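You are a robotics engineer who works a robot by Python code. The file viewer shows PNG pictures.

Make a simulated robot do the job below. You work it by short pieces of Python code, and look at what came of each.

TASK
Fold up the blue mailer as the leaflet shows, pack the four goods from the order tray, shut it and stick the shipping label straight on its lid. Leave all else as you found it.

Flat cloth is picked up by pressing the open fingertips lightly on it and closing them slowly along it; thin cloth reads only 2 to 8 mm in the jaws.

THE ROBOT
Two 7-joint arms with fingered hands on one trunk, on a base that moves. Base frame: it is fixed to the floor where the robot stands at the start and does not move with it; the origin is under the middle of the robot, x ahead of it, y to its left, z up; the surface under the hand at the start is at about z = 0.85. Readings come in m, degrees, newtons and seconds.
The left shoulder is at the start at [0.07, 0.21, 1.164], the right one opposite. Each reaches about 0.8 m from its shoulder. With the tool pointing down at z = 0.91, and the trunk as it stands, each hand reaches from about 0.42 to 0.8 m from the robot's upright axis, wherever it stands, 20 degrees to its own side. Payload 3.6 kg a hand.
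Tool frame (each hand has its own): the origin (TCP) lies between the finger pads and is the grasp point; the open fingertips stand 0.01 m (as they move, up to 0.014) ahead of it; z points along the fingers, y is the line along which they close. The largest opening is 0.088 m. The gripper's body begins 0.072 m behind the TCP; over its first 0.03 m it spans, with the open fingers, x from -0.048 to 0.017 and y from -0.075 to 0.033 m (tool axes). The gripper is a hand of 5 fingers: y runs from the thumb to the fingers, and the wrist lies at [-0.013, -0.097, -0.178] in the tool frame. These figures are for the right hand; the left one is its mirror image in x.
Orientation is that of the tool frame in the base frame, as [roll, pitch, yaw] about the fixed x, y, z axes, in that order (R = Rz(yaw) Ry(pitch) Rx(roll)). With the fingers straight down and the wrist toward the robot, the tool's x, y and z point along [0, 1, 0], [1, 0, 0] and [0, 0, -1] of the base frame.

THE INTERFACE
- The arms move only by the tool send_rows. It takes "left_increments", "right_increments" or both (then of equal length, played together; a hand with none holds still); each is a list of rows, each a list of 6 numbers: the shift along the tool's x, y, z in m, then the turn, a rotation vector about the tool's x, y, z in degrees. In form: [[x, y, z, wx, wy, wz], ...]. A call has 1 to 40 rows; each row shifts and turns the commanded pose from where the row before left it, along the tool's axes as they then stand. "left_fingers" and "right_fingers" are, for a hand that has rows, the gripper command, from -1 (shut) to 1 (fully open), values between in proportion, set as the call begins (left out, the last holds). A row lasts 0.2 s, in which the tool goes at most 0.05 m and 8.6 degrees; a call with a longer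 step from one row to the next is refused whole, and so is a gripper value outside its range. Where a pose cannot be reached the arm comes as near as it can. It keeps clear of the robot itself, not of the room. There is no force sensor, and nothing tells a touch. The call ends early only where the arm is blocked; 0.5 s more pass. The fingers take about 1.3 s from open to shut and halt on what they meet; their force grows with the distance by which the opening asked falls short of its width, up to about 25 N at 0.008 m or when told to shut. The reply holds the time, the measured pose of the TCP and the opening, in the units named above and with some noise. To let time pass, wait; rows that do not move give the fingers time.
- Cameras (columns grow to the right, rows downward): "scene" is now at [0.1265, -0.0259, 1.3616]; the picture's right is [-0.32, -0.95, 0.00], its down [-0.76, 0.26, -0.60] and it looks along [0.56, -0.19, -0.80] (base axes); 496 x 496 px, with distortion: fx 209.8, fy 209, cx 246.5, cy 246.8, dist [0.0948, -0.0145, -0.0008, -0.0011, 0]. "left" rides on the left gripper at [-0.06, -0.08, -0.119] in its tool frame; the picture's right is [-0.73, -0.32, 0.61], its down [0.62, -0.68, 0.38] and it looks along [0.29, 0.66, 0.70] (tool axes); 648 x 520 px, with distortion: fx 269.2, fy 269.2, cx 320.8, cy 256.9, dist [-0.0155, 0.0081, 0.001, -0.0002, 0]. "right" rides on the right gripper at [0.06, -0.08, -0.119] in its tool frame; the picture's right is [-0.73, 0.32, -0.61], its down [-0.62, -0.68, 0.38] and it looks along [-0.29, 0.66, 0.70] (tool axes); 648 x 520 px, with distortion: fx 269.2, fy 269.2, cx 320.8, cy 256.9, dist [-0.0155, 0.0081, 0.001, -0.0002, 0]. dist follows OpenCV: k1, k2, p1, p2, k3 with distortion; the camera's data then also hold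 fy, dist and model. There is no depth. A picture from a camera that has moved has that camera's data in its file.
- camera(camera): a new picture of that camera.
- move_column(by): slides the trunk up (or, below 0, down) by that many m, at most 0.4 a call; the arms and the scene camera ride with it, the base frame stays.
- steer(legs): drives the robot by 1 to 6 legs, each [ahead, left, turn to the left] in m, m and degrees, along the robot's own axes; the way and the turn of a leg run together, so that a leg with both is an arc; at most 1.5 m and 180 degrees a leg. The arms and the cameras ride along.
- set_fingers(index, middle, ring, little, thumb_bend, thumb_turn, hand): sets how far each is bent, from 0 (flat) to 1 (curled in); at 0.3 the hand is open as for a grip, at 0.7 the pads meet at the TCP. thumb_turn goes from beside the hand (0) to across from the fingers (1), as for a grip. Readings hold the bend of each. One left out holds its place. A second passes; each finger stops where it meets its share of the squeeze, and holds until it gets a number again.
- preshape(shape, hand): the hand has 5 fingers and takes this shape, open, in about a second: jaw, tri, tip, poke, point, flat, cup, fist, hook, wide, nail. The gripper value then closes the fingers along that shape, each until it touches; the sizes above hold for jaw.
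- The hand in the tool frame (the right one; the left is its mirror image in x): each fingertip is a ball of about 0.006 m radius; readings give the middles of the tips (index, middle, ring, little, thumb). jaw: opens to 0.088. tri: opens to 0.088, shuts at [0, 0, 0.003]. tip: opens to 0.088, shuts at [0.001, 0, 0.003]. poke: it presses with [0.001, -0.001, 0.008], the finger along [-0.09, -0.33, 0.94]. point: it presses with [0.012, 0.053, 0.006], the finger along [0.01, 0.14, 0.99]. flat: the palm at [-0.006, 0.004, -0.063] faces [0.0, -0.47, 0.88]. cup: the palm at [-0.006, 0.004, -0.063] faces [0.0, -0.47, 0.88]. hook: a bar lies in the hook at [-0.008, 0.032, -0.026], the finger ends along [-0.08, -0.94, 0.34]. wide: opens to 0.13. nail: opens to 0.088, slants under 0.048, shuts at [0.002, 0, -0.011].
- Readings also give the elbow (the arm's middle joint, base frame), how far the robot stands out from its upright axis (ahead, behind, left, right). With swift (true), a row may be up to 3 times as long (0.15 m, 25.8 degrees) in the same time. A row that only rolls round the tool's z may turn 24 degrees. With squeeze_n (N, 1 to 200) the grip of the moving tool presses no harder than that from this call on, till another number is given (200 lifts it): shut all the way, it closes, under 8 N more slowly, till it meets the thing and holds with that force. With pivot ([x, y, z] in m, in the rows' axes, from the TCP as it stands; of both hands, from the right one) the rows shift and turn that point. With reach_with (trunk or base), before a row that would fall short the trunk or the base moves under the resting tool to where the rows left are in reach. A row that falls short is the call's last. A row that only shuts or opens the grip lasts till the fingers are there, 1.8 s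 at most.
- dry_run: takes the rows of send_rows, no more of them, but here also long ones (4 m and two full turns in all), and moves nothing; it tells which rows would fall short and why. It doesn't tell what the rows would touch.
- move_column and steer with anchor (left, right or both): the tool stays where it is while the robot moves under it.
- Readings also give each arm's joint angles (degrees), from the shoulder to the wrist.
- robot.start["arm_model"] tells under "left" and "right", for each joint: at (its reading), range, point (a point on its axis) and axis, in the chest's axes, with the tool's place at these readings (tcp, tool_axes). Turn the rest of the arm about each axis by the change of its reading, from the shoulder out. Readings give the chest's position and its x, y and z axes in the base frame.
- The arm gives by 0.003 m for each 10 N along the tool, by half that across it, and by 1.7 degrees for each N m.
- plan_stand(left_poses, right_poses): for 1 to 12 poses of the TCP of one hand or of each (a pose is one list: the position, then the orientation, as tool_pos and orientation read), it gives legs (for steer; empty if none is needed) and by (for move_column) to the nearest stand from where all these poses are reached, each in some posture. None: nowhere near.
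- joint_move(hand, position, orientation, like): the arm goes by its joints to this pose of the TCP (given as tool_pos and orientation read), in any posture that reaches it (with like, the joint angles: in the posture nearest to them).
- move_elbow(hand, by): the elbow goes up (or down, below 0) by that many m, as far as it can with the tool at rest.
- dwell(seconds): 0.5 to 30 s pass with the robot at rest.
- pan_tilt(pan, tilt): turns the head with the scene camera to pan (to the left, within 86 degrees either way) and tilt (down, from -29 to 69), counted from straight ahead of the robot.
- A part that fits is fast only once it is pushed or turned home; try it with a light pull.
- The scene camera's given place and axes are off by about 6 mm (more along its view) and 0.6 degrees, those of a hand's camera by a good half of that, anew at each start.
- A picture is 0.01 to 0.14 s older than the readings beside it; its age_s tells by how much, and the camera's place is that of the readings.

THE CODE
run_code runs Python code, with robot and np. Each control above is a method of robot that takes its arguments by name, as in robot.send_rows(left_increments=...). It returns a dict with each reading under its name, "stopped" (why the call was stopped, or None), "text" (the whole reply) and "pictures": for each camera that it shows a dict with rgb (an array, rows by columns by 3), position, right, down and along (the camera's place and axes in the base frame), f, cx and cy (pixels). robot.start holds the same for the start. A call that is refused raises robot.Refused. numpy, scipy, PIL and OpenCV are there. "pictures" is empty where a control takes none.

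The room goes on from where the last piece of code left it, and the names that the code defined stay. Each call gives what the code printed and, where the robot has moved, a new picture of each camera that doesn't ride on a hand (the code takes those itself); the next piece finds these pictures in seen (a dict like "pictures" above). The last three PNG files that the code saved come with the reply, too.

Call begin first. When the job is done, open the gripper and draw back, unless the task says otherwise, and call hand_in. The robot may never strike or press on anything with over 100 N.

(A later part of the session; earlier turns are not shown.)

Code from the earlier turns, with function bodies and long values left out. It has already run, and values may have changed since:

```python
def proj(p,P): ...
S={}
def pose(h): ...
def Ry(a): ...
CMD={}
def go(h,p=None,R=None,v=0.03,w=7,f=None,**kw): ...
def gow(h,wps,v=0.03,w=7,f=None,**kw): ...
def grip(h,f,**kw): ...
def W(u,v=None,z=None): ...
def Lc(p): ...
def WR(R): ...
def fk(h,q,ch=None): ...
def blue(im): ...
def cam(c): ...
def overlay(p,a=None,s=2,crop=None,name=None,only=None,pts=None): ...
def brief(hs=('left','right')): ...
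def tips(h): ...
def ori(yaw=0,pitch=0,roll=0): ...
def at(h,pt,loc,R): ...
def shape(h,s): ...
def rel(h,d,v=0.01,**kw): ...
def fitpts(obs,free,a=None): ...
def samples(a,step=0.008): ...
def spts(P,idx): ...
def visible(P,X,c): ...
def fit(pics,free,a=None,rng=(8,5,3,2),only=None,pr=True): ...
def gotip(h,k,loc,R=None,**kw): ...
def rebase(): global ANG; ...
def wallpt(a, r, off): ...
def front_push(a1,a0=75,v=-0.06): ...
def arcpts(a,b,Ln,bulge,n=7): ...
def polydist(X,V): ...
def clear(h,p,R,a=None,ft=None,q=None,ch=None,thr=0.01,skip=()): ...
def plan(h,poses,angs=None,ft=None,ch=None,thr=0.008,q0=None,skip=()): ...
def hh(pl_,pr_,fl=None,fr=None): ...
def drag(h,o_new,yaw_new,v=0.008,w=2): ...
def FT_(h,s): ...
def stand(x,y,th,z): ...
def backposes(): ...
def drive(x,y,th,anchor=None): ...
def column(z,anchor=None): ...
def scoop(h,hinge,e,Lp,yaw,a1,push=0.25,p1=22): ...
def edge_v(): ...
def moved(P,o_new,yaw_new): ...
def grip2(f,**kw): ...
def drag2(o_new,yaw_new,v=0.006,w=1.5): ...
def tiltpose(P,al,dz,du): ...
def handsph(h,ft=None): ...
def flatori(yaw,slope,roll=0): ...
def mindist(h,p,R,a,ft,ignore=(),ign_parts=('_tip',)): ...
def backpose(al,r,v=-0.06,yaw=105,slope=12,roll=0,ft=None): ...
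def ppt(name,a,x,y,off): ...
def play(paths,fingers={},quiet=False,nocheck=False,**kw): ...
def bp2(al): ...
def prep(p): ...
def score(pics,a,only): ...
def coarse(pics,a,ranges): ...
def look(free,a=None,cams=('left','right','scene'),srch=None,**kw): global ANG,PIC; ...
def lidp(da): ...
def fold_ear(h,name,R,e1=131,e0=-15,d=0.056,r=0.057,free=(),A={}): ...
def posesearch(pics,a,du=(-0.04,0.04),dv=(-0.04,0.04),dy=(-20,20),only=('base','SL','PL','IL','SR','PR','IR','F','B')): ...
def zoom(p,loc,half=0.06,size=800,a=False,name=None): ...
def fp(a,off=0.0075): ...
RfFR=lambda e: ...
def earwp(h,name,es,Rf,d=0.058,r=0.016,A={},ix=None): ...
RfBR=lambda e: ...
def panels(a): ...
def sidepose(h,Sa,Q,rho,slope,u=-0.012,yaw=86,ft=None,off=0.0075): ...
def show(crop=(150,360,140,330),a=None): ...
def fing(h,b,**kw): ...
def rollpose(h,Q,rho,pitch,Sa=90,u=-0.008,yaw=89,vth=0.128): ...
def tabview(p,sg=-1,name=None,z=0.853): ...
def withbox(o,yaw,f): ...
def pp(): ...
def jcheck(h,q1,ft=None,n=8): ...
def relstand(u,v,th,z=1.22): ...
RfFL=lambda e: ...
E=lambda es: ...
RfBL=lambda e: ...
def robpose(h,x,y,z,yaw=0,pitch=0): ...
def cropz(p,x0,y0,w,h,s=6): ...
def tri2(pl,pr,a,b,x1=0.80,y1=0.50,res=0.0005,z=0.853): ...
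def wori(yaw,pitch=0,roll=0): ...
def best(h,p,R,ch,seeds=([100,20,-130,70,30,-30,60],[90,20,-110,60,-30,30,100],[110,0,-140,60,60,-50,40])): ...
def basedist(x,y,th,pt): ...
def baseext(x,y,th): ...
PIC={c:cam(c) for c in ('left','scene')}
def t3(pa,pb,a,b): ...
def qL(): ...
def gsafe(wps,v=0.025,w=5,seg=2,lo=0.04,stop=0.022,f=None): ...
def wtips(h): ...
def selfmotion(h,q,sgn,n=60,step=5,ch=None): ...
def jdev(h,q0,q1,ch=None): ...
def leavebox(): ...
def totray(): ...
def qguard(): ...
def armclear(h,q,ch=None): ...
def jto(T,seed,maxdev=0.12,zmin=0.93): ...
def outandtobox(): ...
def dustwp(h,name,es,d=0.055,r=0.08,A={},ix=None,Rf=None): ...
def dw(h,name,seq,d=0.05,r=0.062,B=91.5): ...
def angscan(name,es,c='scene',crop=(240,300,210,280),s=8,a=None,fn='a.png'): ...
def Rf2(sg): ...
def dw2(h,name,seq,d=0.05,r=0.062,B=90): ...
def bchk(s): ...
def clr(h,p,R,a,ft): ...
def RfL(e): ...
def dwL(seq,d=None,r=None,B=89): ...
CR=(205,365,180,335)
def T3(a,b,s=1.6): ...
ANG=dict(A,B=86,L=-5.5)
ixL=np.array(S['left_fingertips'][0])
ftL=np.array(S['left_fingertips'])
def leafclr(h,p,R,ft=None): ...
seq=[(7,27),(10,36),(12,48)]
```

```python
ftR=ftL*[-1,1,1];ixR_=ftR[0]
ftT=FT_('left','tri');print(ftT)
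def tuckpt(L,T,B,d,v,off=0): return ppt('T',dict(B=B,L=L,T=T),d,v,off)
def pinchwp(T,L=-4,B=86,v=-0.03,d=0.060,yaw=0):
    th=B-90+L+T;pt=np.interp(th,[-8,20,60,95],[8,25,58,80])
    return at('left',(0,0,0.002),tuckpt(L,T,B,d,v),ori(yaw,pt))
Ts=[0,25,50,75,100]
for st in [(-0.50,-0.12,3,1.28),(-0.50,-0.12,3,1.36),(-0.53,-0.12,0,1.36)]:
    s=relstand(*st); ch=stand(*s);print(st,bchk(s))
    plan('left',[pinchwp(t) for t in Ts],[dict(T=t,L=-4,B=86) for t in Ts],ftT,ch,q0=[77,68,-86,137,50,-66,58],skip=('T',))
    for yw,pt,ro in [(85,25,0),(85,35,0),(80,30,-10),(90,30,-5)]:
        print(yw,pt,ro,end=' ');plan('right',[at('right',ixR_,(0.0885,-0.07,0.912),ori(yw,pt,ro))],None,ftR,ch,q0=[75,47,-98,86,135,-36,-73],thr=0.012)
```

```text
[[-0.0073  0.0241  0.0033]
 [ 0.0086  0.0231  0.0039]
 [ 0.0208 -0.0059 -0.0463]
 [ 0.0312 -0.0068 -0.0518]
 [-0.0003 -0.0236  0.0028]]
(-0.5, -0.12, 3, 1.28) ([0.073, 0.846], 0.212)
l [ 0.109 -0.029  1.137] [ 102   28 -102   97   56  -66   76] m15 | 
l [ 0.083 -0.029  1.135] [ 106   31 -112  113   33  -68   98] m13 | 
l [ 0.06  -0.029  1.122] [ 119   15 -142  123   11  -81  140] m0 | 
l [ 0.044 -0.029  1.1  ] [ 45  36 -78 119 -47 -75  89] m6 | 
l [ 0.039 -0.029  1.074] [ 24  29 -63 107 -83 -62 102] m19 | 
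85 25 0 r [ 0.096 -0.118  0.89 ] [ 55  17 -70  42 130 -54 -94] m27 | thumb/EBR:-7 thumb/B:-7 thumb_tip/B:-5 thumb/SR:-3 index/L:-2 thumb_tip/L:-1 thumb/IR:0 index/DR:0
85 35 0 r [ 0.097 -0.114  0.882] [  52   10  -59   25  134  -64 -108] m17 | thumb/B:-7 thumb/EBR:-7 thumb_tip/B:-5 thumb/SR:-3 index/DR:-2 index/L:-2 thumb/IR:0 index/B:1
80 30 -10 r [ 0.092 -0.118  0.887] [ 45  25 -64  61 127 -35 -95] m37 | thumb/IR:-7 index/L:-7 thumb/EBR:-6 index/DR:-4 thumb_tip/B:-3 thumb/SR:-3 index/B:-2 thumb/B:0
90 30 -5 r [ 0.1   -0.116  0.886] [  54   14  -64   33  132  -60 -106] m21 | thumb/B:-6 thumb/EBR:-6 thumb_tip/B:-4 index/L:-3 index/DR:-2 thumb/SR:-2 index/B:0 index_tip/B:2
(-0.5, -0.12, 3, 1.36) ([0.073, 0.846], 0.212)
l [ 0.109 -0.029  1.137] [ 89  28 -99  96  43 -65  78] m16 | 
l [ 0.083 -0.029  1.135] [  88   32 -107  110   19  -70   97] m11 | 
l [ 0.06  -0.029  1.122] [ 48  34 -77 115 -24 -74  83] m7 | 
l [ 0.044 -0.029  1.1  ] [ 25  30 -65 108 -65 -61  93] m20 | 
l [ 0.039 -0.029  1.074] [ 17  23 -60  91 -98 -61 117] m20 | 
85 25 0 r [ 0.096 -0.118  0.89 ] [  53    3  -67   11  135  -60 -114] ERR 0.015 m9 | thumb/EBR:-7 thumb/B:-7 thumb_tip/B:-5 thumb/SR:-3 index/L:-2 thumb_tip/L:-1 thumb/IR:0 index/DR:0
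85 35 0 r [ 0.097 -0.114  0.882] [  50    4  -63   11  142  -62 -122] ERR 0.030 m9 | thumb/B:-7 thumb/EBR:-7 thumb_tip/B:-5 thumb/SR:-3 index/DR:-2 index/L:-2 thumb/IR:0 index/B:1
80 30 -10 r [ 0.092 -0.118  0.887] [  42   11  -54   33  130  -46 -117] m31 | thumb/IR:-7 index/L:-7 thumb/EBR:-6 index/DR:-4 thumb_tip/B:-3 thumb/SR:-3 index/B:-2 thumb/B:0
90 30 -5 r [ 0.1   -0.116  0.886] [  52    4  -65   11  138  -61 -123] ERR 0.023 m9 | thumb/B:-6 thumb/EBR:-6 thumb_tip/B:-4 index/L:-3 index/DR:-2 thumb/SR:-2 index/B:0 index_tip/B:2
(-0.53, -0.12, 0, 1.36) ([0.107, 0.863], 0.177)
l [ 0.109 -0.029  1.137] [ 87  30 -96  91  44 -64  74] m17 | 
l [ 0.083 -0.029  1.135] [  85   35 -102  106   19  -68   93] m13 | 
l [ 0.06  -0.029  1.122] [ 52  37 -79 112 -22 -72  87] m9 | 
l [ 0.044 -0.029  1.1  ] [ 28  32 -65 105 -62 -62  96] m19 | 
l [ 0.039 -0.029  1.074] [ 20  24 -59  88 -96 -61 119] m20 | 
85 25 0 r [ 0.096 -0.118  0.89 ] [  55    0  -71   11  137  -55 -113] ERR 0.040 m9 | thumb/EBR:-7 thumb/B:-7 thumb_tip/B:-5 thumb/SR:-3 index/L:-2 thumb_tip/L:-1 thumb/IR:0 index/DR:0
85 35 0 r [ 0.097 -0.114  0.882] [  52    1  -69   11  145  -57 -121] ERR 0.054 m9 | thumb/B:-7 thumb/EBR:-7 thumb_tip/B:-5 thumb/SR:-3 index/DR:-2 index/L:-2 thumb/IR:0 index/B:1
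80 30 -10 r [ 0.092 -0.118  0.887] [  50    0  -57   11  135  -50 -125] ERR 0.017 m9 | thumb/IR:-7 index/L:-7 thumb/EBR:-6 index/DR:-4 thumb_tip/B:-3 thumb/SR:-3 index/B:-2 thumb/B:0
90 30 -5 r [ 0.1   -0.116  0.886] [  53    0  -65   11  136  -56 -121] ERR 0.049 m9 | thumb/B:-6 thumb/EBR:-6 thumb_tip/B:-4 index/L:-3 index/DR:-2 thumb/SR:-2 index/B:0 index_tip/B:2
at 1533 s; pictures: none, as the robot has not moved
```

```python
def pinchwp(T,L=-4,B=86,v=0.06,d=0.060,phi=0,pts=(8,25,55,75)):
    th=B-90+L+T;pt=np.interp(th,[-8,20,60,95],pts)
    return at('left',(0,0,0.002),tuckpt(L,T,B,d,v),ori(0,pt)@Ry(phi))
ftTip=ftT.copy();ftTip[0]=[-0.001,0.024,0.003];ftTip[1]=[0.0077,-0.006,-0.048]
def armpts(h,q,ch=None):
    pts=fk(h,q,ch)[2];return np.vstack([np.linspace(pts[5],pts[3],10),np.linspace(pts[3],pts[1],6)])
def fullhh(pl,ql,pr,qr,fl=None,fr=None,ch=None):
    Nl,Xl,rl=handsph('left',fl);Nr,Xr,rr=handsph('right',fr);Xl=Xl@pl[1].T+pl[0];Xr=Xr@pr[1].T+pr[0]
    Al,Ar=armpts('left',ql,ch),armpts('right',qr,ch)
    Xl=np.vstack([Xl,Al]);Xr=np.vstack([Xr,Ar]);rl=np.r_[rl,[.05]*16];rr=np.r_[rr,[.05]*16];Nl=list(Nl)+['arm']*16;Nr=list(Nr)+['arm']*16
    D=np.linalg.norm(Xl[:,None]-Xr[None],axis=2)-rl[:,None]-rr[None];i,j=np.unravel_index(D.argmin(),D.shape);return Nl[i],Nr[j],round(float(D[i,j]),3)
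qr=np.array(S['right_joint angles'])
for phi in (0,-20,-35,20):
    print('phi',phi, np.round(WR(np.eye(3)).T@pinchwp(0,phi=phi)[1][:,2],2))
    q=qL()
    for t in (0,25,50,75,100):
        w=pinchwp(t,phi=phi)
        q=plan('left',[w],[dict(T=t,L=-4,B=86)],ftTip,None,q0=q,skip=('T',));print('     ',fullhh(w,q,pose('right'),qr,ftTip),round(armclear('left',q),3))
```

```text
phi 0 [ 0.14 -0.   -0.99]
l [0.109 0.061 1.137] [ 108   16 -110   89   61  -66   87] m15 | 
      ('camera', 'wrist', 0.157) 0.277
l [0.083 0.061 1.135] [ 115   14 -122  105   43  -70  112] m11 | 
      ('camera', 'wrist', 0.109) 0.302
l [0.06  0.061 1.122] [ 122   -2 -140  114   30  -81  144] m0 | 
      ('camera', 'wrist', 0.05) 0.341
l [0.044 0.061 1.1  ] [ 126  -13 -147  113   33  -81  155] ERR 0.053 m0 | 
      ('camera', 'arm', -0.0) 0.366
l [0.039 0.061 1.074] [ 33  18 -72 102 -73 -74  91] m7 | 
      ('camera', 'wrist', -0.005) 0.232
phi -20 [ 0.13 -0.34 -0.93]
l [0.109 0.062 1.137] [ 91  29 -90  96  50 -60  86] m21 | 
      ('thumb', 'wrist', 0.169) 0.21
l [0.083 0.062 1.135] [ 90  32 -96 111  25 -64 103] m17 | 
      ('camera', 'wrist', 0.139) 0.213
l [0.06  0.062 1.122] [ 69  34 -86 119  -9 -71 100] m10 | 
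      ('camera', 'wrist', 0.087) 0.199
l [0.044 0.062 1.1  ] [ 43  31 -73 116 -44 -62  96] m19 | 
      ('camera', 'arm', 0.048) 0.204
l [0.039 0.062 1.074] [ 32  28 -69 106 -75 -55 110] m26 | 
      ('camera', 'camera', 0.023) 0.211
phi -35 [ 0.11 -0.57 -0.81]
l [0.109 0.063 1.137] [ 76  34 -75  99  47 -52  84] m29 | 
      ('thumb', 'wrist', 0.17) 0.179
l [0.083 0.062 1.135] [ 67  37 -73 111  21 -52  93] m29 | 
      ('thumb', 'wrist', 0.147) 0.188
l [0.06  0.062 1.122] [ 51  38 -68 118 -12 -49  97] m26 | 
      ('camera', 'arm', 0.114) 0.193
l [0.044 0.062 1.1  ] [ 35  35 -63 114 -50 -40 108] m30 | 
      ('camera', 'arm', 0.082) 0.201
l [0.04  0.062 1.074] [ 34  34 -69 104 -86 -44 133] m37 | 
      ('camera', 'camera', 0.048) 0.193
phi 20 [ 0.13  0.34 -0.93]
l [0.109 0.061 1.137] [ 116   -1 -125   79   74  -72   81] m9 | 
      ('camera', 'wrist', 0.126) 0.343
l [0.083 0.061 1.135] [ 124   -5 -134   95   63  -73  107] m8 | 
      ('camera', 'arm', 0.076) 0.375
l [0.06  0.061 1.122] [ 127  -20 -145  103   56  -81  136] m0 | 
      ('camera', 'wrist', 0.016) 0.403
l [0.044 0.061 1.1  ] [ 129  -23 -147  106   55  -81  146] ERR 0.056 m0 | 
      ('camera', 'wrist', -0.043) 0.407
l [0.039 0.061 1.074] [ 127  -23 -147  106   53  -81  149] ERR 0.111 m0 | 
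      ('camera', 'wrist', -0.029) 0.407
at 1533 s; pictures: none, as the robot has not moved
```

```python
def pinchwp(T,L=-4,B=86,v=0.062,d=0.058,phi=-35,pts=(2,25,55,75),th0=None):
    th=B-90+L+T;pt=np.interp(th,[-8,20,60,95],pts)
    return at('left',(-0.001,0,0.002),tuckpt(L,T,B,d,v),ori(0,pt)@Ry(phi))
w0=pinchwp(0);Rb=WR(np.eye(3))
wp=[(W(-0.01,0.19,1.08),ori(-45,10,-10)),(W(0.0,0.13,1.17),ori(-15,5)@Ry(-25)),(w0[0]+Rb@np.array([-0.0,0.015,0.045]),w0[1])]
plan('left',wp,None,None,None,thr=0.02)
gow('left',wp[:1])
shape('left','tip');grip('left',0.1)
print(S['left_opening'],np.round(S['left_fingertips'],4))
gow('left',wp[1:]);print(armclear('left',qL()))
look(['B','L','T'],dict(T=0))
show(crop=CR)
```

```text
l [-0.01  0.19  1.08] [ 81  62 -88 118  81 -39  16] m26 | 
l [-0.    0.13  1.17] [ 92  53 -85 121  68 -54  71] m23 | 
l [0.109 0.08  1.179] [ 91  36 -85  96  65 -51  82] m30 | 
left [-0.0103  0.1913  1.0809] op 0.0 err [-0.3  1.3  0.9] [-0.  -0.2 -0.3] q [ 83  63 -90 118  82 -38  16]
0.0479 [[ 0.0002  0.0302  0.003 ]
 [ 0.007  -0.0027 -0.039 ]
 [ 0.0212 -0.0072 -0.0467]
 [ 0.031  -0.0066 -0.0506]
 [ 0.0005 -0.0316  0.0028]]
left [0.1079 0.0822 1.1803] op 0.048 err [-1.3  1.8  0.9] [0.2 0.1 0.1] q [ 88  37 -82  97  64 -52  82]
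0.20880633715655905
{'B': 84.6, 'L': -1.7, 'T': -0.4} n 580 med 0.47
at 1540 s; pictures: scene, a.png, b.png, c.png
```

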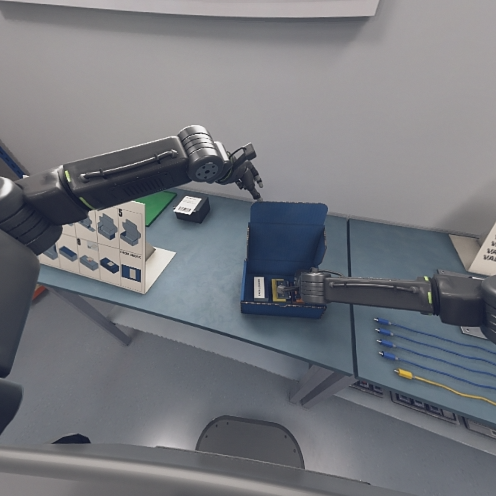

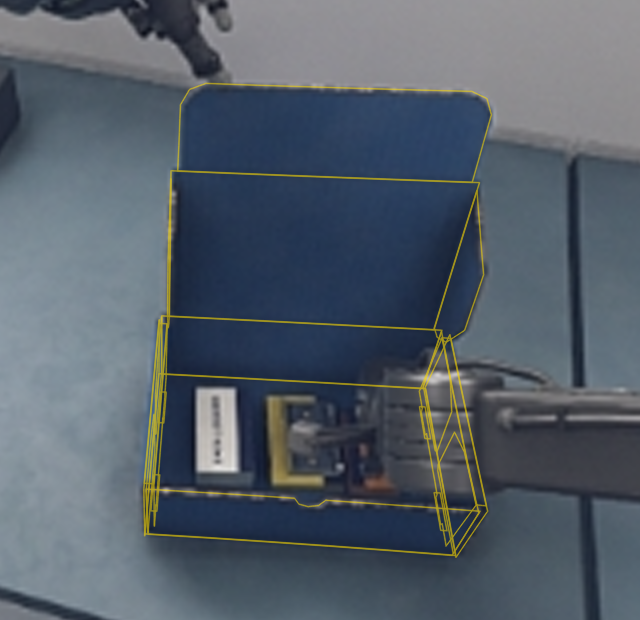

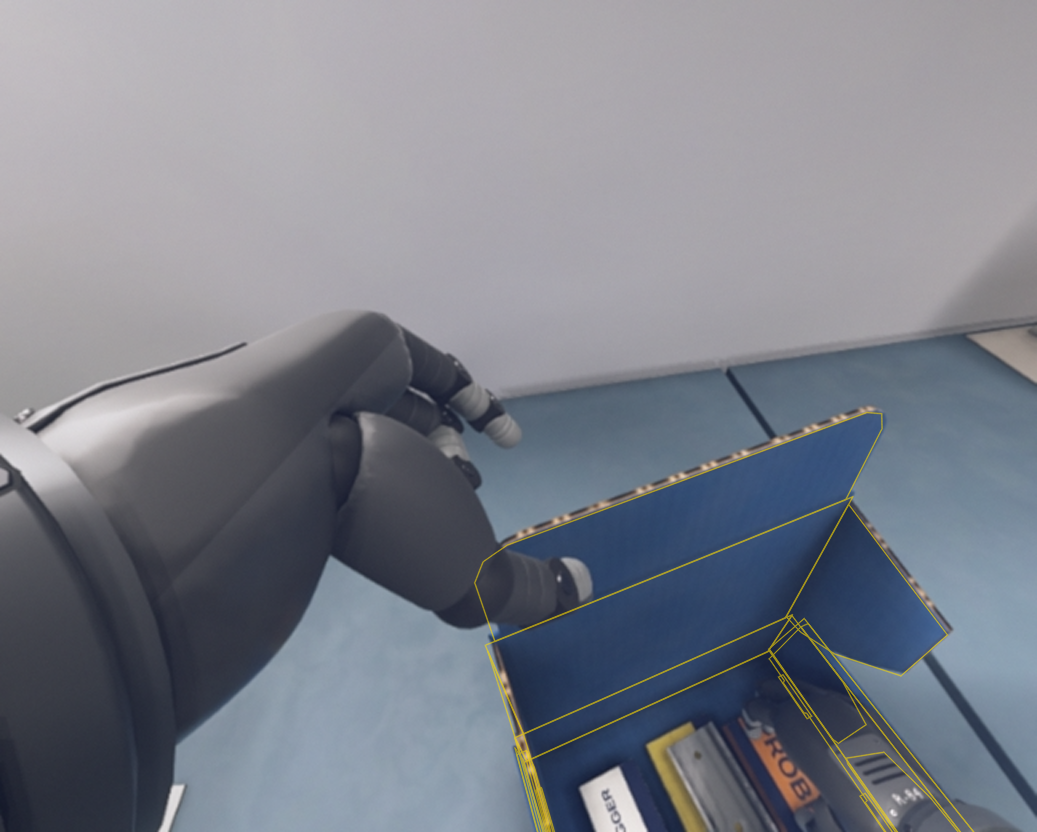

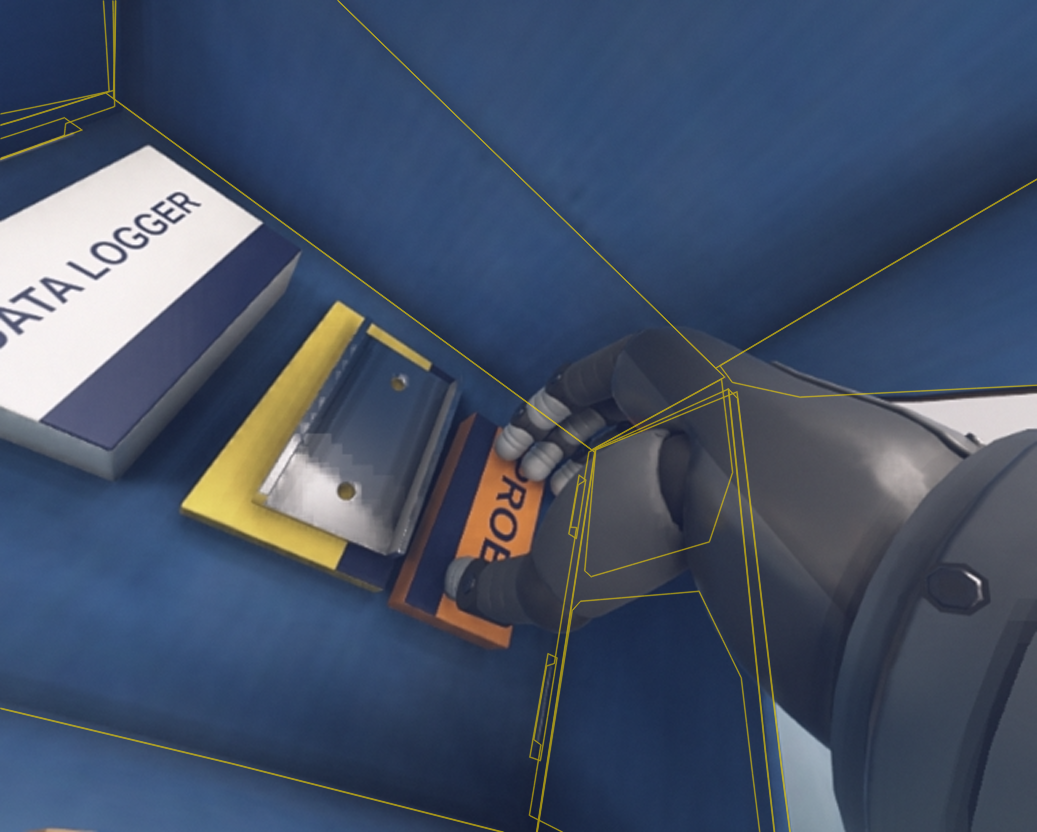

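```python
w0=pinchwp(ANG['T'],ANG['L'],ANG['B'])
print(Lc(w0[0]))
go('left',w0[0]+Rb@np.array([0,0.006,0.02]),w0[1],v=0.015)
go('left',*w0,v=0.01)
grip('left',-1,squeeze_n=20)
brief();print(tips('left').round(4))
look(['B','L','T'],{},cams=('left','scene'))
overlay(PIC['left'],s=1.6,name='b.png');
```

```text
[0.10814562 0.06535785 1.13457829]
left [0.1058 0.0715 1.155 ] op 0.048 err [-2.3  0.1  0.4] [ 0.2 -0.2  0.1] q [ 85  36 -83  98  59 -51  84]
left [0.1062 0.066  1.1359] op 0.048 err [-2.   0.6  1.3] [ 0.3 -0.   0.2] q [ 83  35 -83  97  56 -50  86]
left [0.1071 0.0656 1.135 ] op 0.0024 err [-1.1  0.2  0.4] [0.2 0.  0. ] q [ 83  35 -83  97  56 -50  86]
right [ 0.006  -0.0575  0.8748] op 0.0393 err [1.  3.5 8.8] [ 0.2 -0.1 -0. ] q [  72   35 -110  101   26  -62   98]
[[0.1132 0.0628 1.133 ]
 [0.1022 0.0954 1.1655]
 [0.0999 0.1108 1.1629]
 [0.0993 0.1208 1.1615]
 [0.1036 0.0647 1.1336]]
{'B': 84.6, 'L': -1.3, 'T': 1.1} n 448 med 0.30
at 1545 s; pictures: scene, b.png
```

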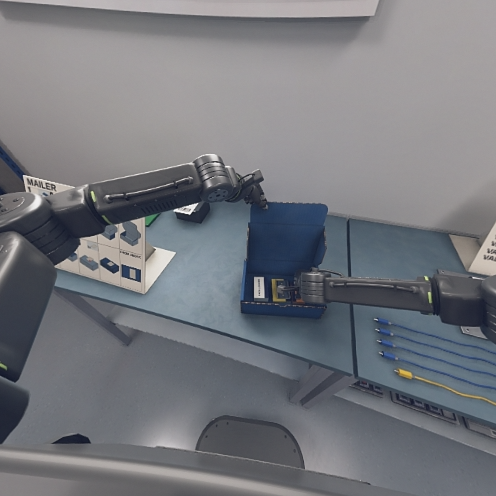

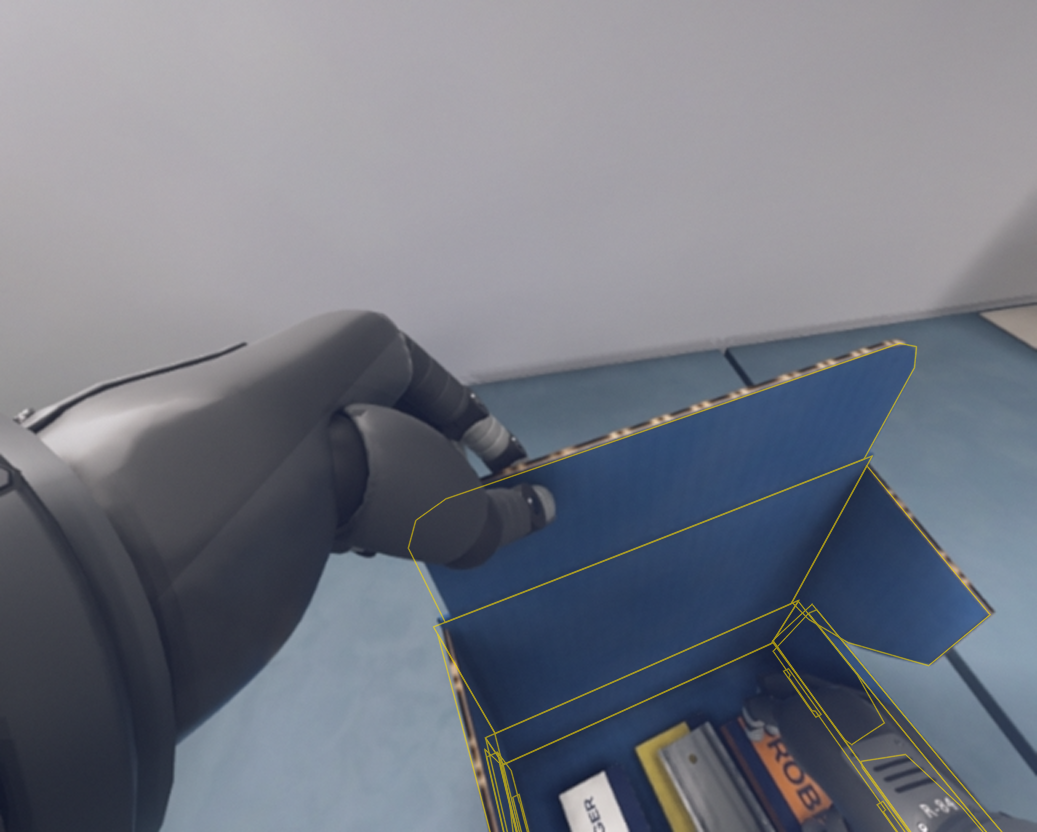

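```python
def tw(seq,**k): return [pinchwp(T,L,B,**k) for B,L,T in seq]
gow('left',tw([(87,0,3),(89,2,7),(89,3,14),(88,3,24),(87,2,36)]),v=0.01,w=4)
brief()
look(['B','L','T'],dict(B=87,L=2,T=34),cams=('left','scene'),srch={'T':(0,50),'L':(-10,20)})
overlay(PIC['left'],s=1.6,name='b.png');overlay(PIC['scene'],s=4,crop=CR,name='a.png');
```

```text
left [0.0446 0.0652 1.1307] op 0.0021 err [-3.1 -0.1  5. ] [ 0.1 -0.6 -0.1] q [ 66  42 -82 122  -7 -54 109]
left [0.0446 0.0652 1.1307] op 0.0021 err [-3.1 -0.1  5. ] [ 0.1 -0.6 -0.1] q [ 66  42 -82 122  -7 -54 109]
right [ 0.0061 -0.0578  0.8763] op 0.039 err [ 1.1  3.2 10.3] [ 0.  -0.1  0.1] q [  72   35 -110  101   26  -62   97]
{'B': 89.7, 'L': 1.4, 'T': 20.7} n 318 med 0.30
at 1548 s; pictures: scene, b.png, a.png
```

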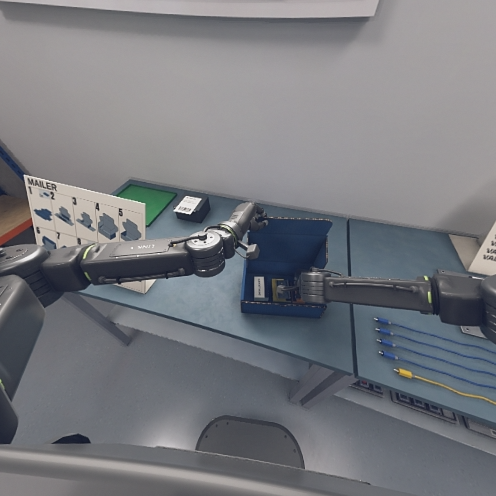

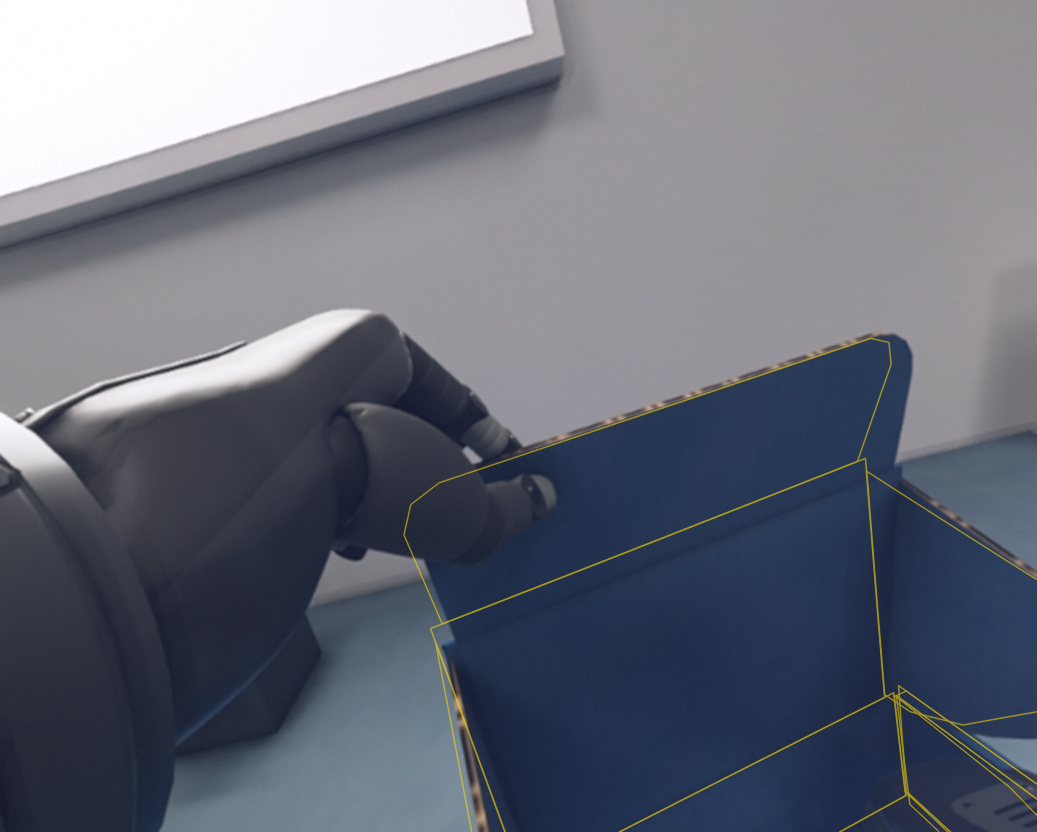

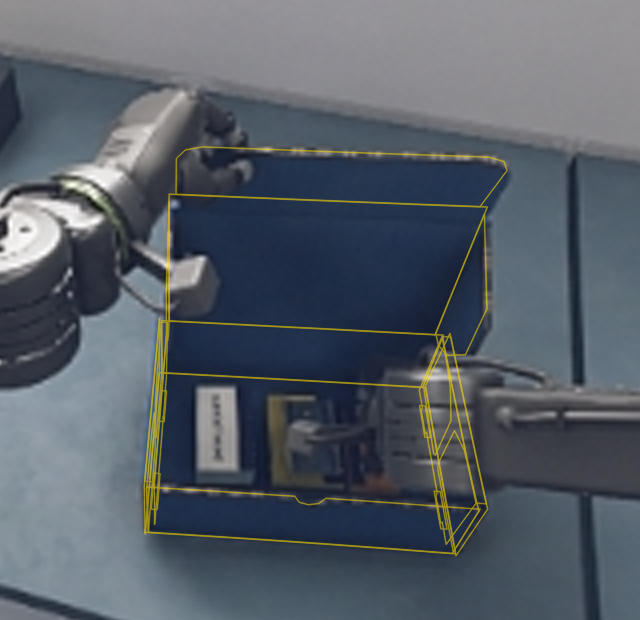

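```python
PIC={c:cam(c) for c in ('left','right','scene')}
l=PIC['left']
from scipy.optimize import least_squares
def fitpts(obs,free,A):
    def f(x):
        a=dict(A,**dict(zip(free,x)));P=panels(a);out=[]
        for p,s,uv,name,i in obs:
            out+=list((proj(p,W(P[name][1][i]))+0.5)*s-0.5-np.array(uv))
        return np.array(out)
    sc=[0.001 if k in('du','dv','dz') else 1 for k in free]
    r=least_squares(f,[A[k] for k in free],x_scale=sc);print(dict(zip(free,np.round(r.x,3))),np.round(r.fun,1));return dict(A,**dict(zip(free,r.x)))
overlay(l,False,s=3,crop=(240,648,180,520),name='b.png');overlay(PIC['scene'],False,s=7,crop=(230,345,200,325),name='a.png');overlay(PIC['right'],s=1.6,name='c.png');
```

```text
at 1548 s; pictures: b.png, a.png, c.png
```

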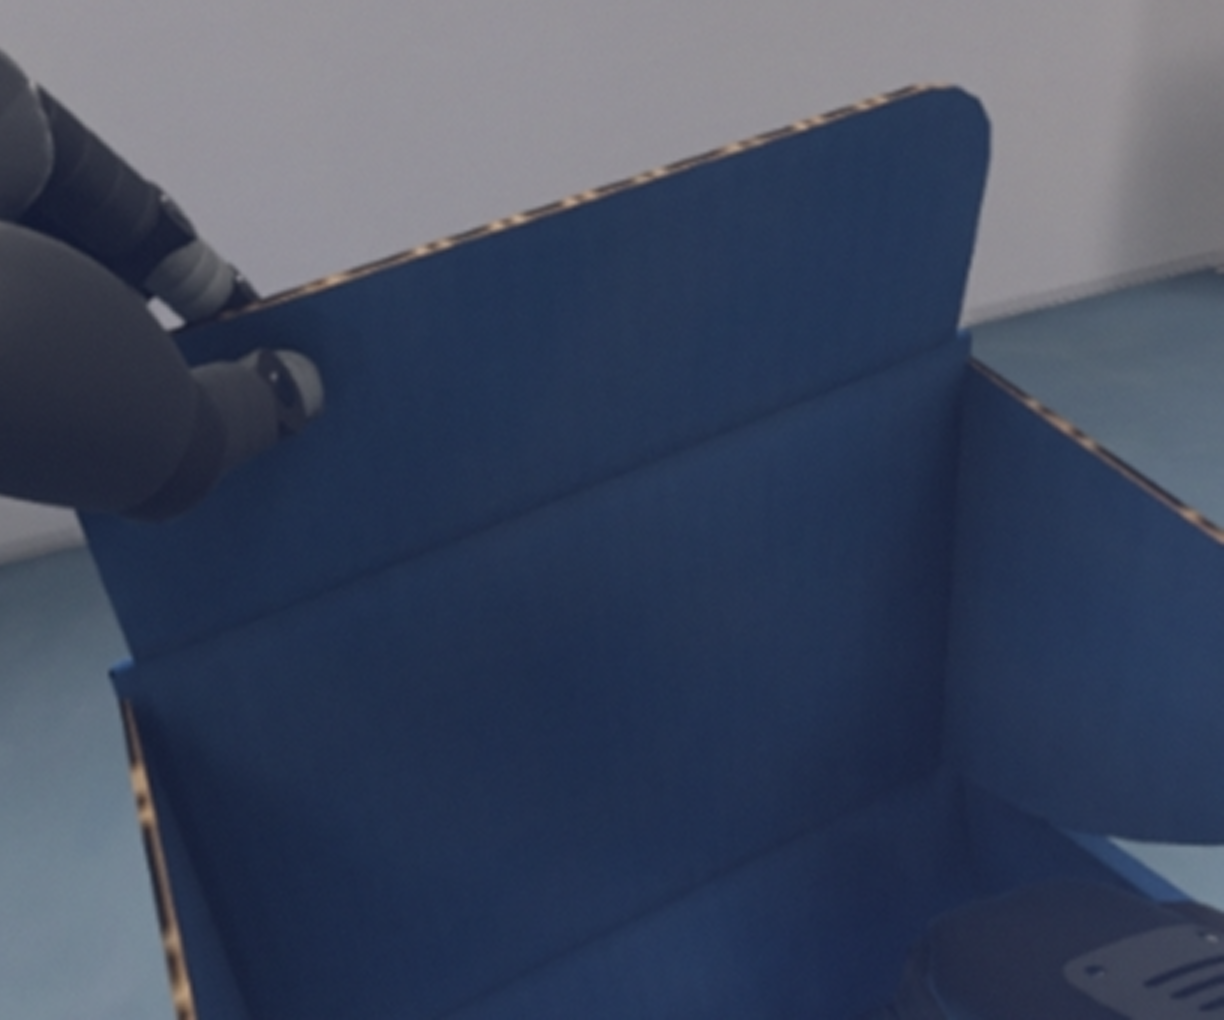

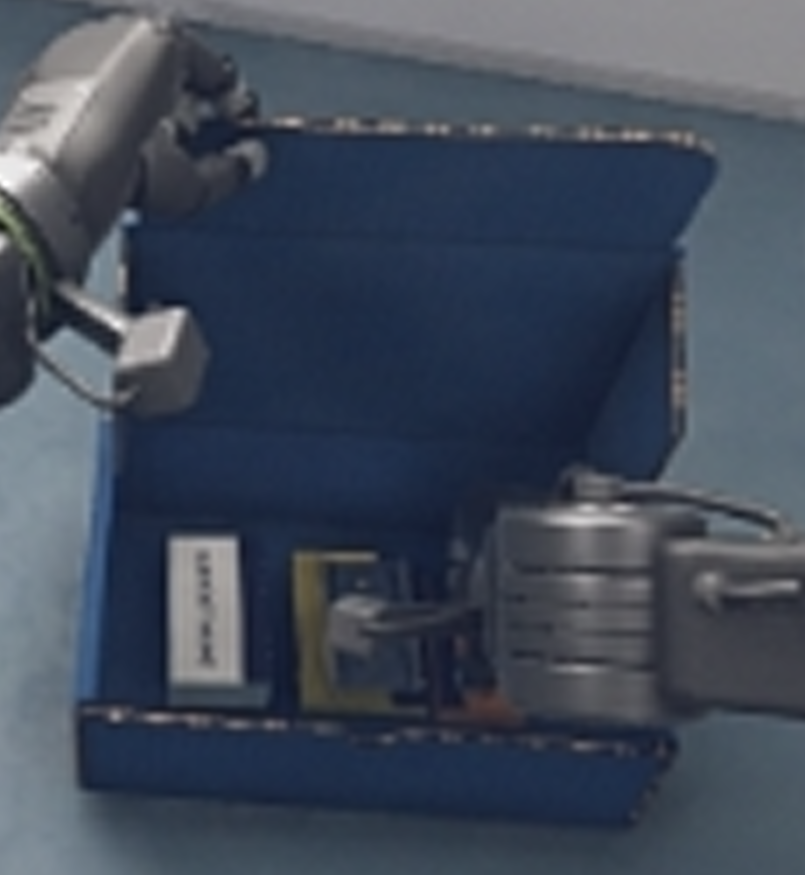

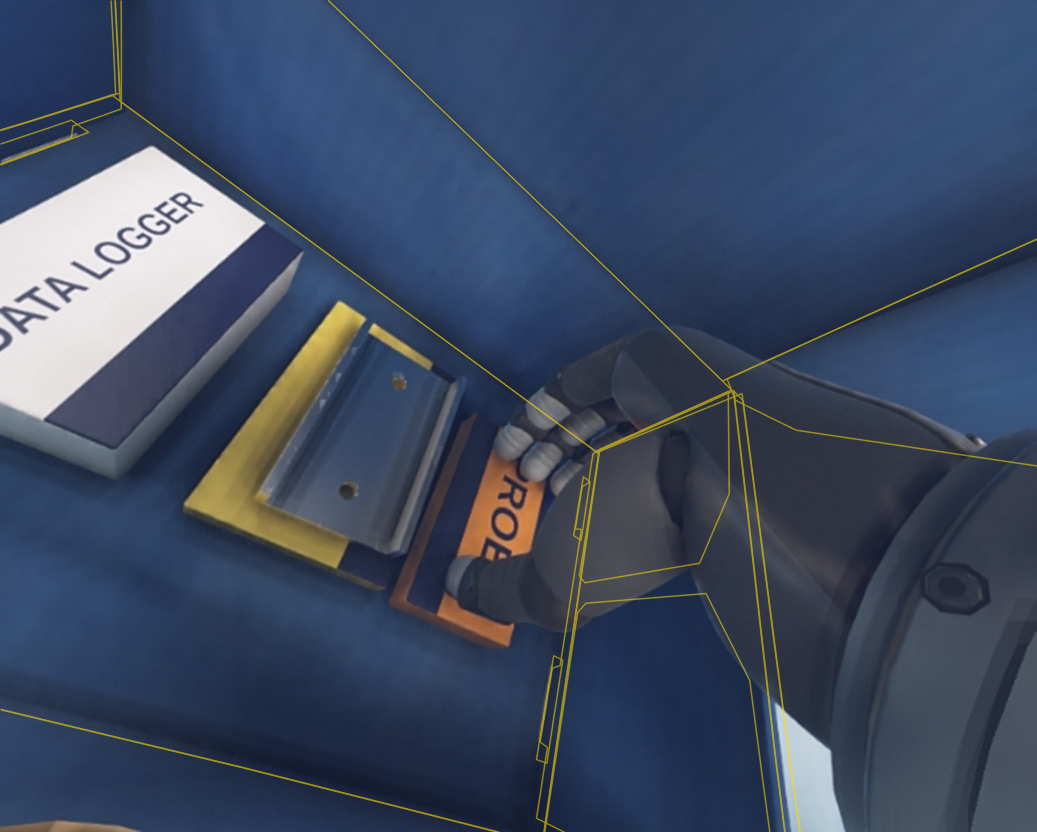

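```python
sc_=PIC['scene']
obs=[(l,3,(832,1208),'L',2),(l,3,(1692,872),'L',1),(l,3,(1710,675),'T',1),(l,3,(1655,626),'T',3),
 (sc_,7,(1610+683,1400+250),'L',1),(sc_,7,(1610+127,1400+218),'L',2)]
A=fitpts(obs,['B','L','T'],ANG)
A2=fitpts(obs,['B','L','T','dv','dyaw'],ANG)
A3=fitpts(obs,['L','T','dv','dyaw','roll'],dict(ANG,B=86))
ANG=fit(list(PIC.values()),['B','L','T','du','dv','dyaw'],A,rng=(4,3,2))
overlay(PIC['left'],s=1.6,name='b.png');overlay(PIC['scene'],s=4,crop=CR,name='a.png');
print(tips('left')[[0,4]].mean(0), tuckpt(ANG['L'],ANG['T'],ANG['B'],0.058,0.062))
```

```text
{'B': np.float64(94.198), 'L': np.float64(0.0), 'T': np.float64(10.635)} [-22.6  15.7 -13.8   3.2  -3.9   2.1   3.2  -3.    0.7  -2.9  -8.8   5.5]
{'B': np.float64(83.826), 'L': np.float64(14.786), 'T': np.float64(4.193), 'dv': np.float64(-0.001), 'dyaw': np.float64(-1.077)} [-3.7 -0.4 -1.8  4.1 -1.6  2.1  1.3 -2.5  9.3  0.2  1.1  0.8]
{'L': np.float64(11.716), 'T': np.float64(4.963), 'dv': np.float64(-0.001), 'dyaw': np.float64(-0.857), 'roll': np.float64(0.123)} [-5.3 -0.2 -1.7  3.1 -1.4  0.4  1.9 -4.7  9.3 -0.2  0.6  1. ]
{'B': 89.9, 'L': 6.6, 'T': 8.1, 'du': -0.0021, 'dv': 0.0012, 'dyaw': -0.1} n 466 med 0.28
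[0.04687335 0.06276118 1.13136526] [0.04283923 0.06313605 1.13264774]
at 1548 s; pictures: b.png, a.png
```

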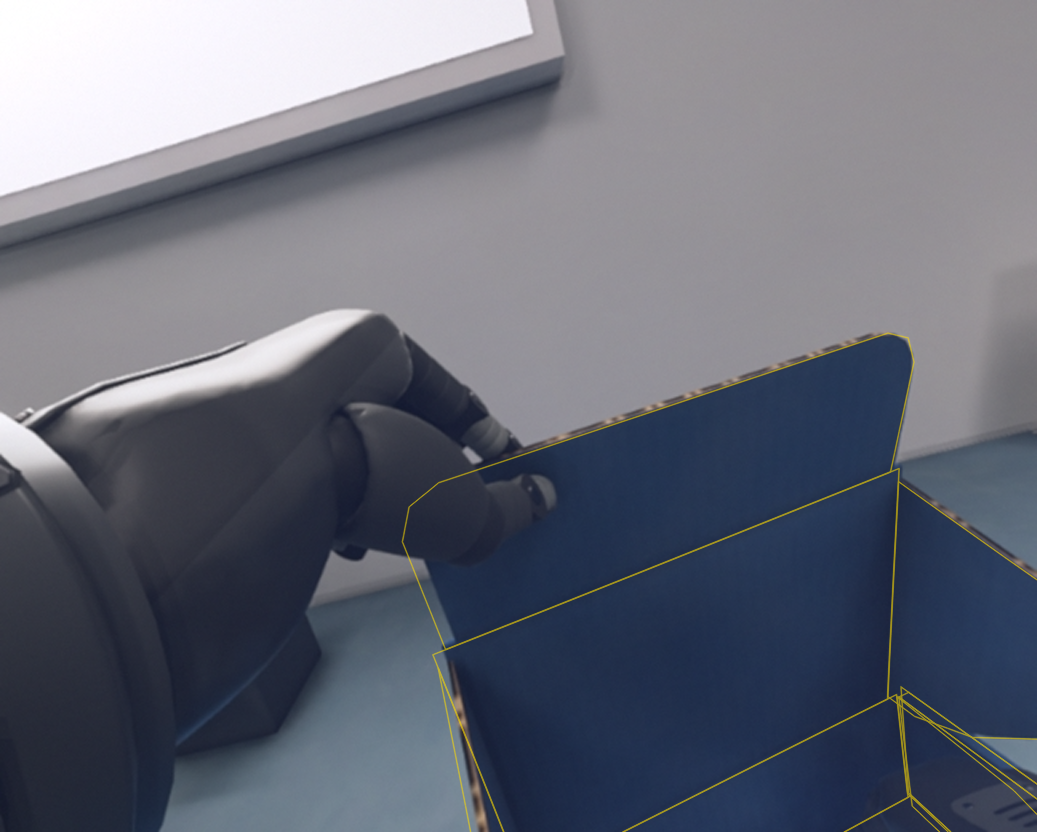

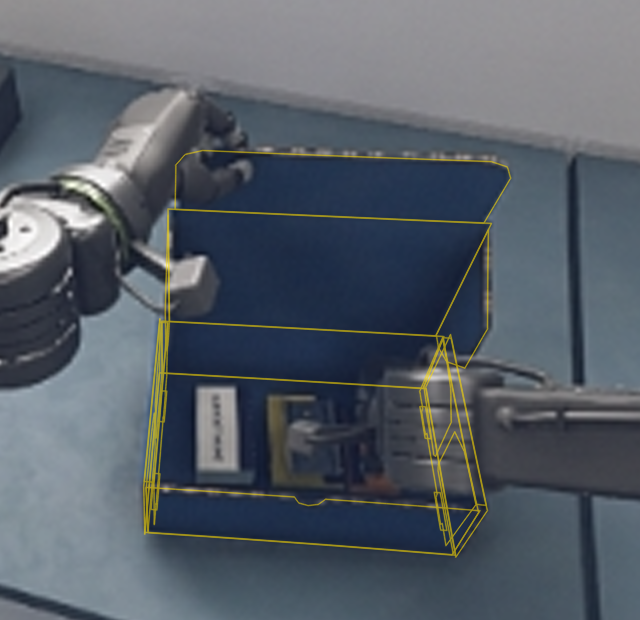

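```python
def errv(h): return Lc(pose(h)[0])-Lc(CMD[h][0])
for T in (40,44,48,52):
    gow('left',tw([(87,2,T)]),v=0.005,w=3)
    if errv('left')[2]>0.009: break
look(['B','L','T'],dict(B=87,L=4,T=30),cams=('left','scene'),srch={'T':(0,60),'L':(-10,20)})
overlay(PIC['left'],s=1.6,name='b.png');overlay(PIC['scene'],s=4,crop=CR,name='a.png');brief()
```

```text
left [0.0413 0.0661 1.1284] op 0.0021 err [-2.6  1.   5.1] [-0.2 -0.2 -0.3] q [ 64  42 -82 122 -12 -54 110]
left [0.0362 0.066  1.1281] op 0.0022 err [-4.6  0.9  7.5] [-0.2 -0.7 -0.3] q [ 61  43 -82 123 -18 -53 111]
left [0.0343 0.0656 1.1255] op 0.0021 err [-3.6  0.5  7.8] [-0.3 -0.5 -0.2] q [ 60  42 -83 122 -24 -54 112]
left [0.0315 0.0659 1.1223] op 0.0021 err [-3.7  0.8  7.7] [ 0.1 -0.6 -0.3] q [ 57  42 -83 122 -30 -53 114]
{'B': 88.3, 'L': 1.4, 'T': 42.2} n 304 med 0.30
left [0.0315 0.0659 1.1223] op 0.0021 err [-3.7  0.8  7.7] [ 0.1 -0.6 -0.3] q [ 57  42 -83 122 -30 -53 114]
right [ 0.0052 -0.0575  0.8759] op 0.0393 err [0.2 3.5 9.9] [ 0.3 -0.1  0.1] q [  72   35 -110  101   26  -62   98]
at 1551 s; pictures: scene, b.png, a.png
```

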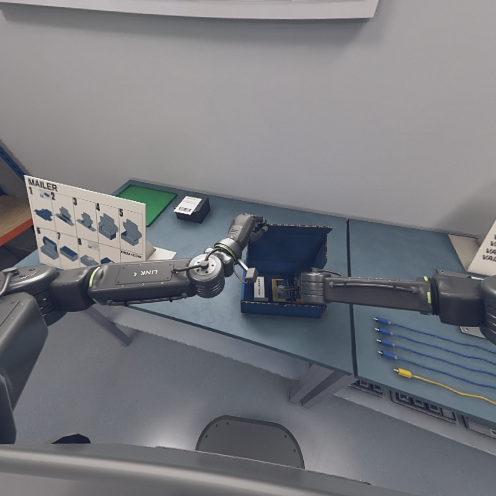

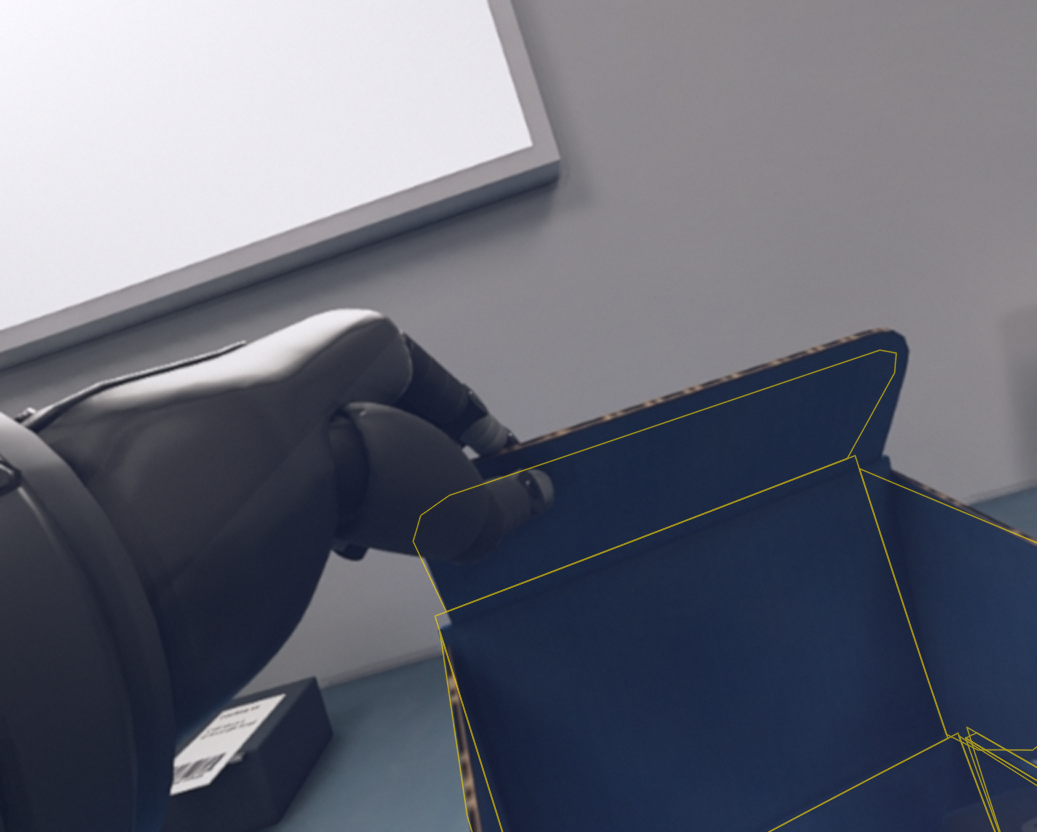

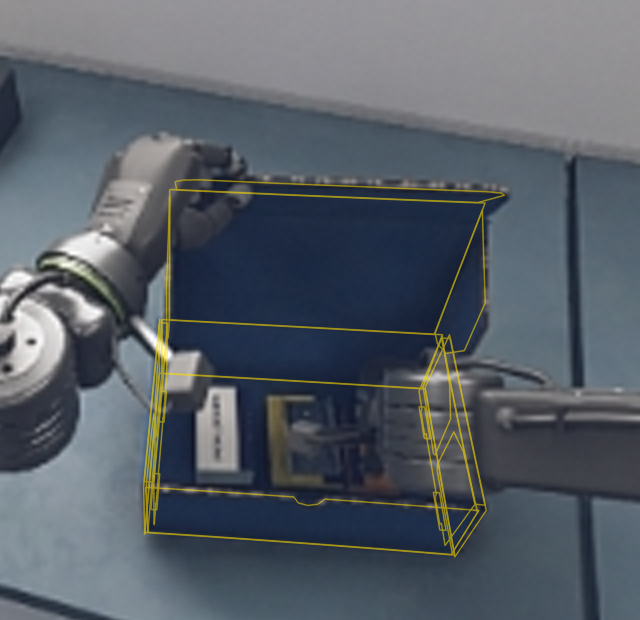

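```python
def lookT(Ls,Ts,B=88,cams=('left','scene'),free=('B','L','T')):
    global ANG,PIC
    PIC={c:cam(c) for c in cams}
    pp=tips('left')[[0,4]].mean(0);best=[]
    for L in Ls:
        for T in Ts:
            fr=panels(dict(ANG,B=B,L=L,T=T))['T'][0];x=pp-fr[0];d=x@fr[1];n=x@fr[3]
            if abs(n)<0.004 and 0.045<d<0.064: best.append((L,T,round(d,4),round(n,4)))
    return best
print(lookT(range(-10,20,2),range(10,70,3)))
l=PIC['left']
obs=[(l,1.6,(440,627),'L',2),(l,1.6,(889,456),'L',1),(l,1.6,(908,350),'T',1),(l,1.6,(878,329),'T',3)]
A=fitpts(obs,['L','T'],dict(ANG,B=88))
A=fitpts(obs,['B','L','T','dyaw'],dict(ANG,B=88))
ANG=fit(list(PIC.values()),['B','L','T'],A,rng=(3,2))
overlay(PIC['left'],s=1.6,name='b.png');overlay(PIC['scene'],s=4,crop=CR,name='a.png');
```

```text
[(2, 40, np.float64(0.0637), np.float64(0.0015)), (2, 43, np.float64(0.0637), np.float64(-0.0018)), (4, 34, np.float64(0.0604), np.float64(0.0017)), (4, 37, np.float64(0.0604), np.float64(-0.0015)), (6, 28, np.float64(0.0576), np.float64(0.0013)), (6, 31, np.float64(0.0576), np.float64(-0.0017)), (8, 19, np.float64(0.0553), np.float64(0.0034)), (8, 22, np.float64(0.0554), np.float64(0.0005)), (8, 25, np.float64(0.0553), np.float64(-0.0024)), (10, 13, np.float64(0.0536), np.float64(0.0022)), (10, 16, np.float64(0.0537), np.float64(-0.0006)), (10, 19, np.float64(0.0536), np.float64(-0.0034)), (12, 10, np.float64(0.0526), np.float64(-0.002))]
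{'L': np.float64(7.889), 'T': np.float64(23.258)} [-6.2  7.4 -2.9  2.3 -3.8  5.6  2.1 -1.7]
{'B': np.float64(87.674), 'L': np.float64(7.393), 'T': np.float64(23.544), 'dyaw': np.float64(-1.707)} [-1.3 -1.1  1.2  0.8 -2.3  4.   1.6 -3.1]
{'B': 82.6, 'L': 14.6, 'T': 22.9} n 335 med 0.30
at 1551 s; pictures: b.png, a.png
```

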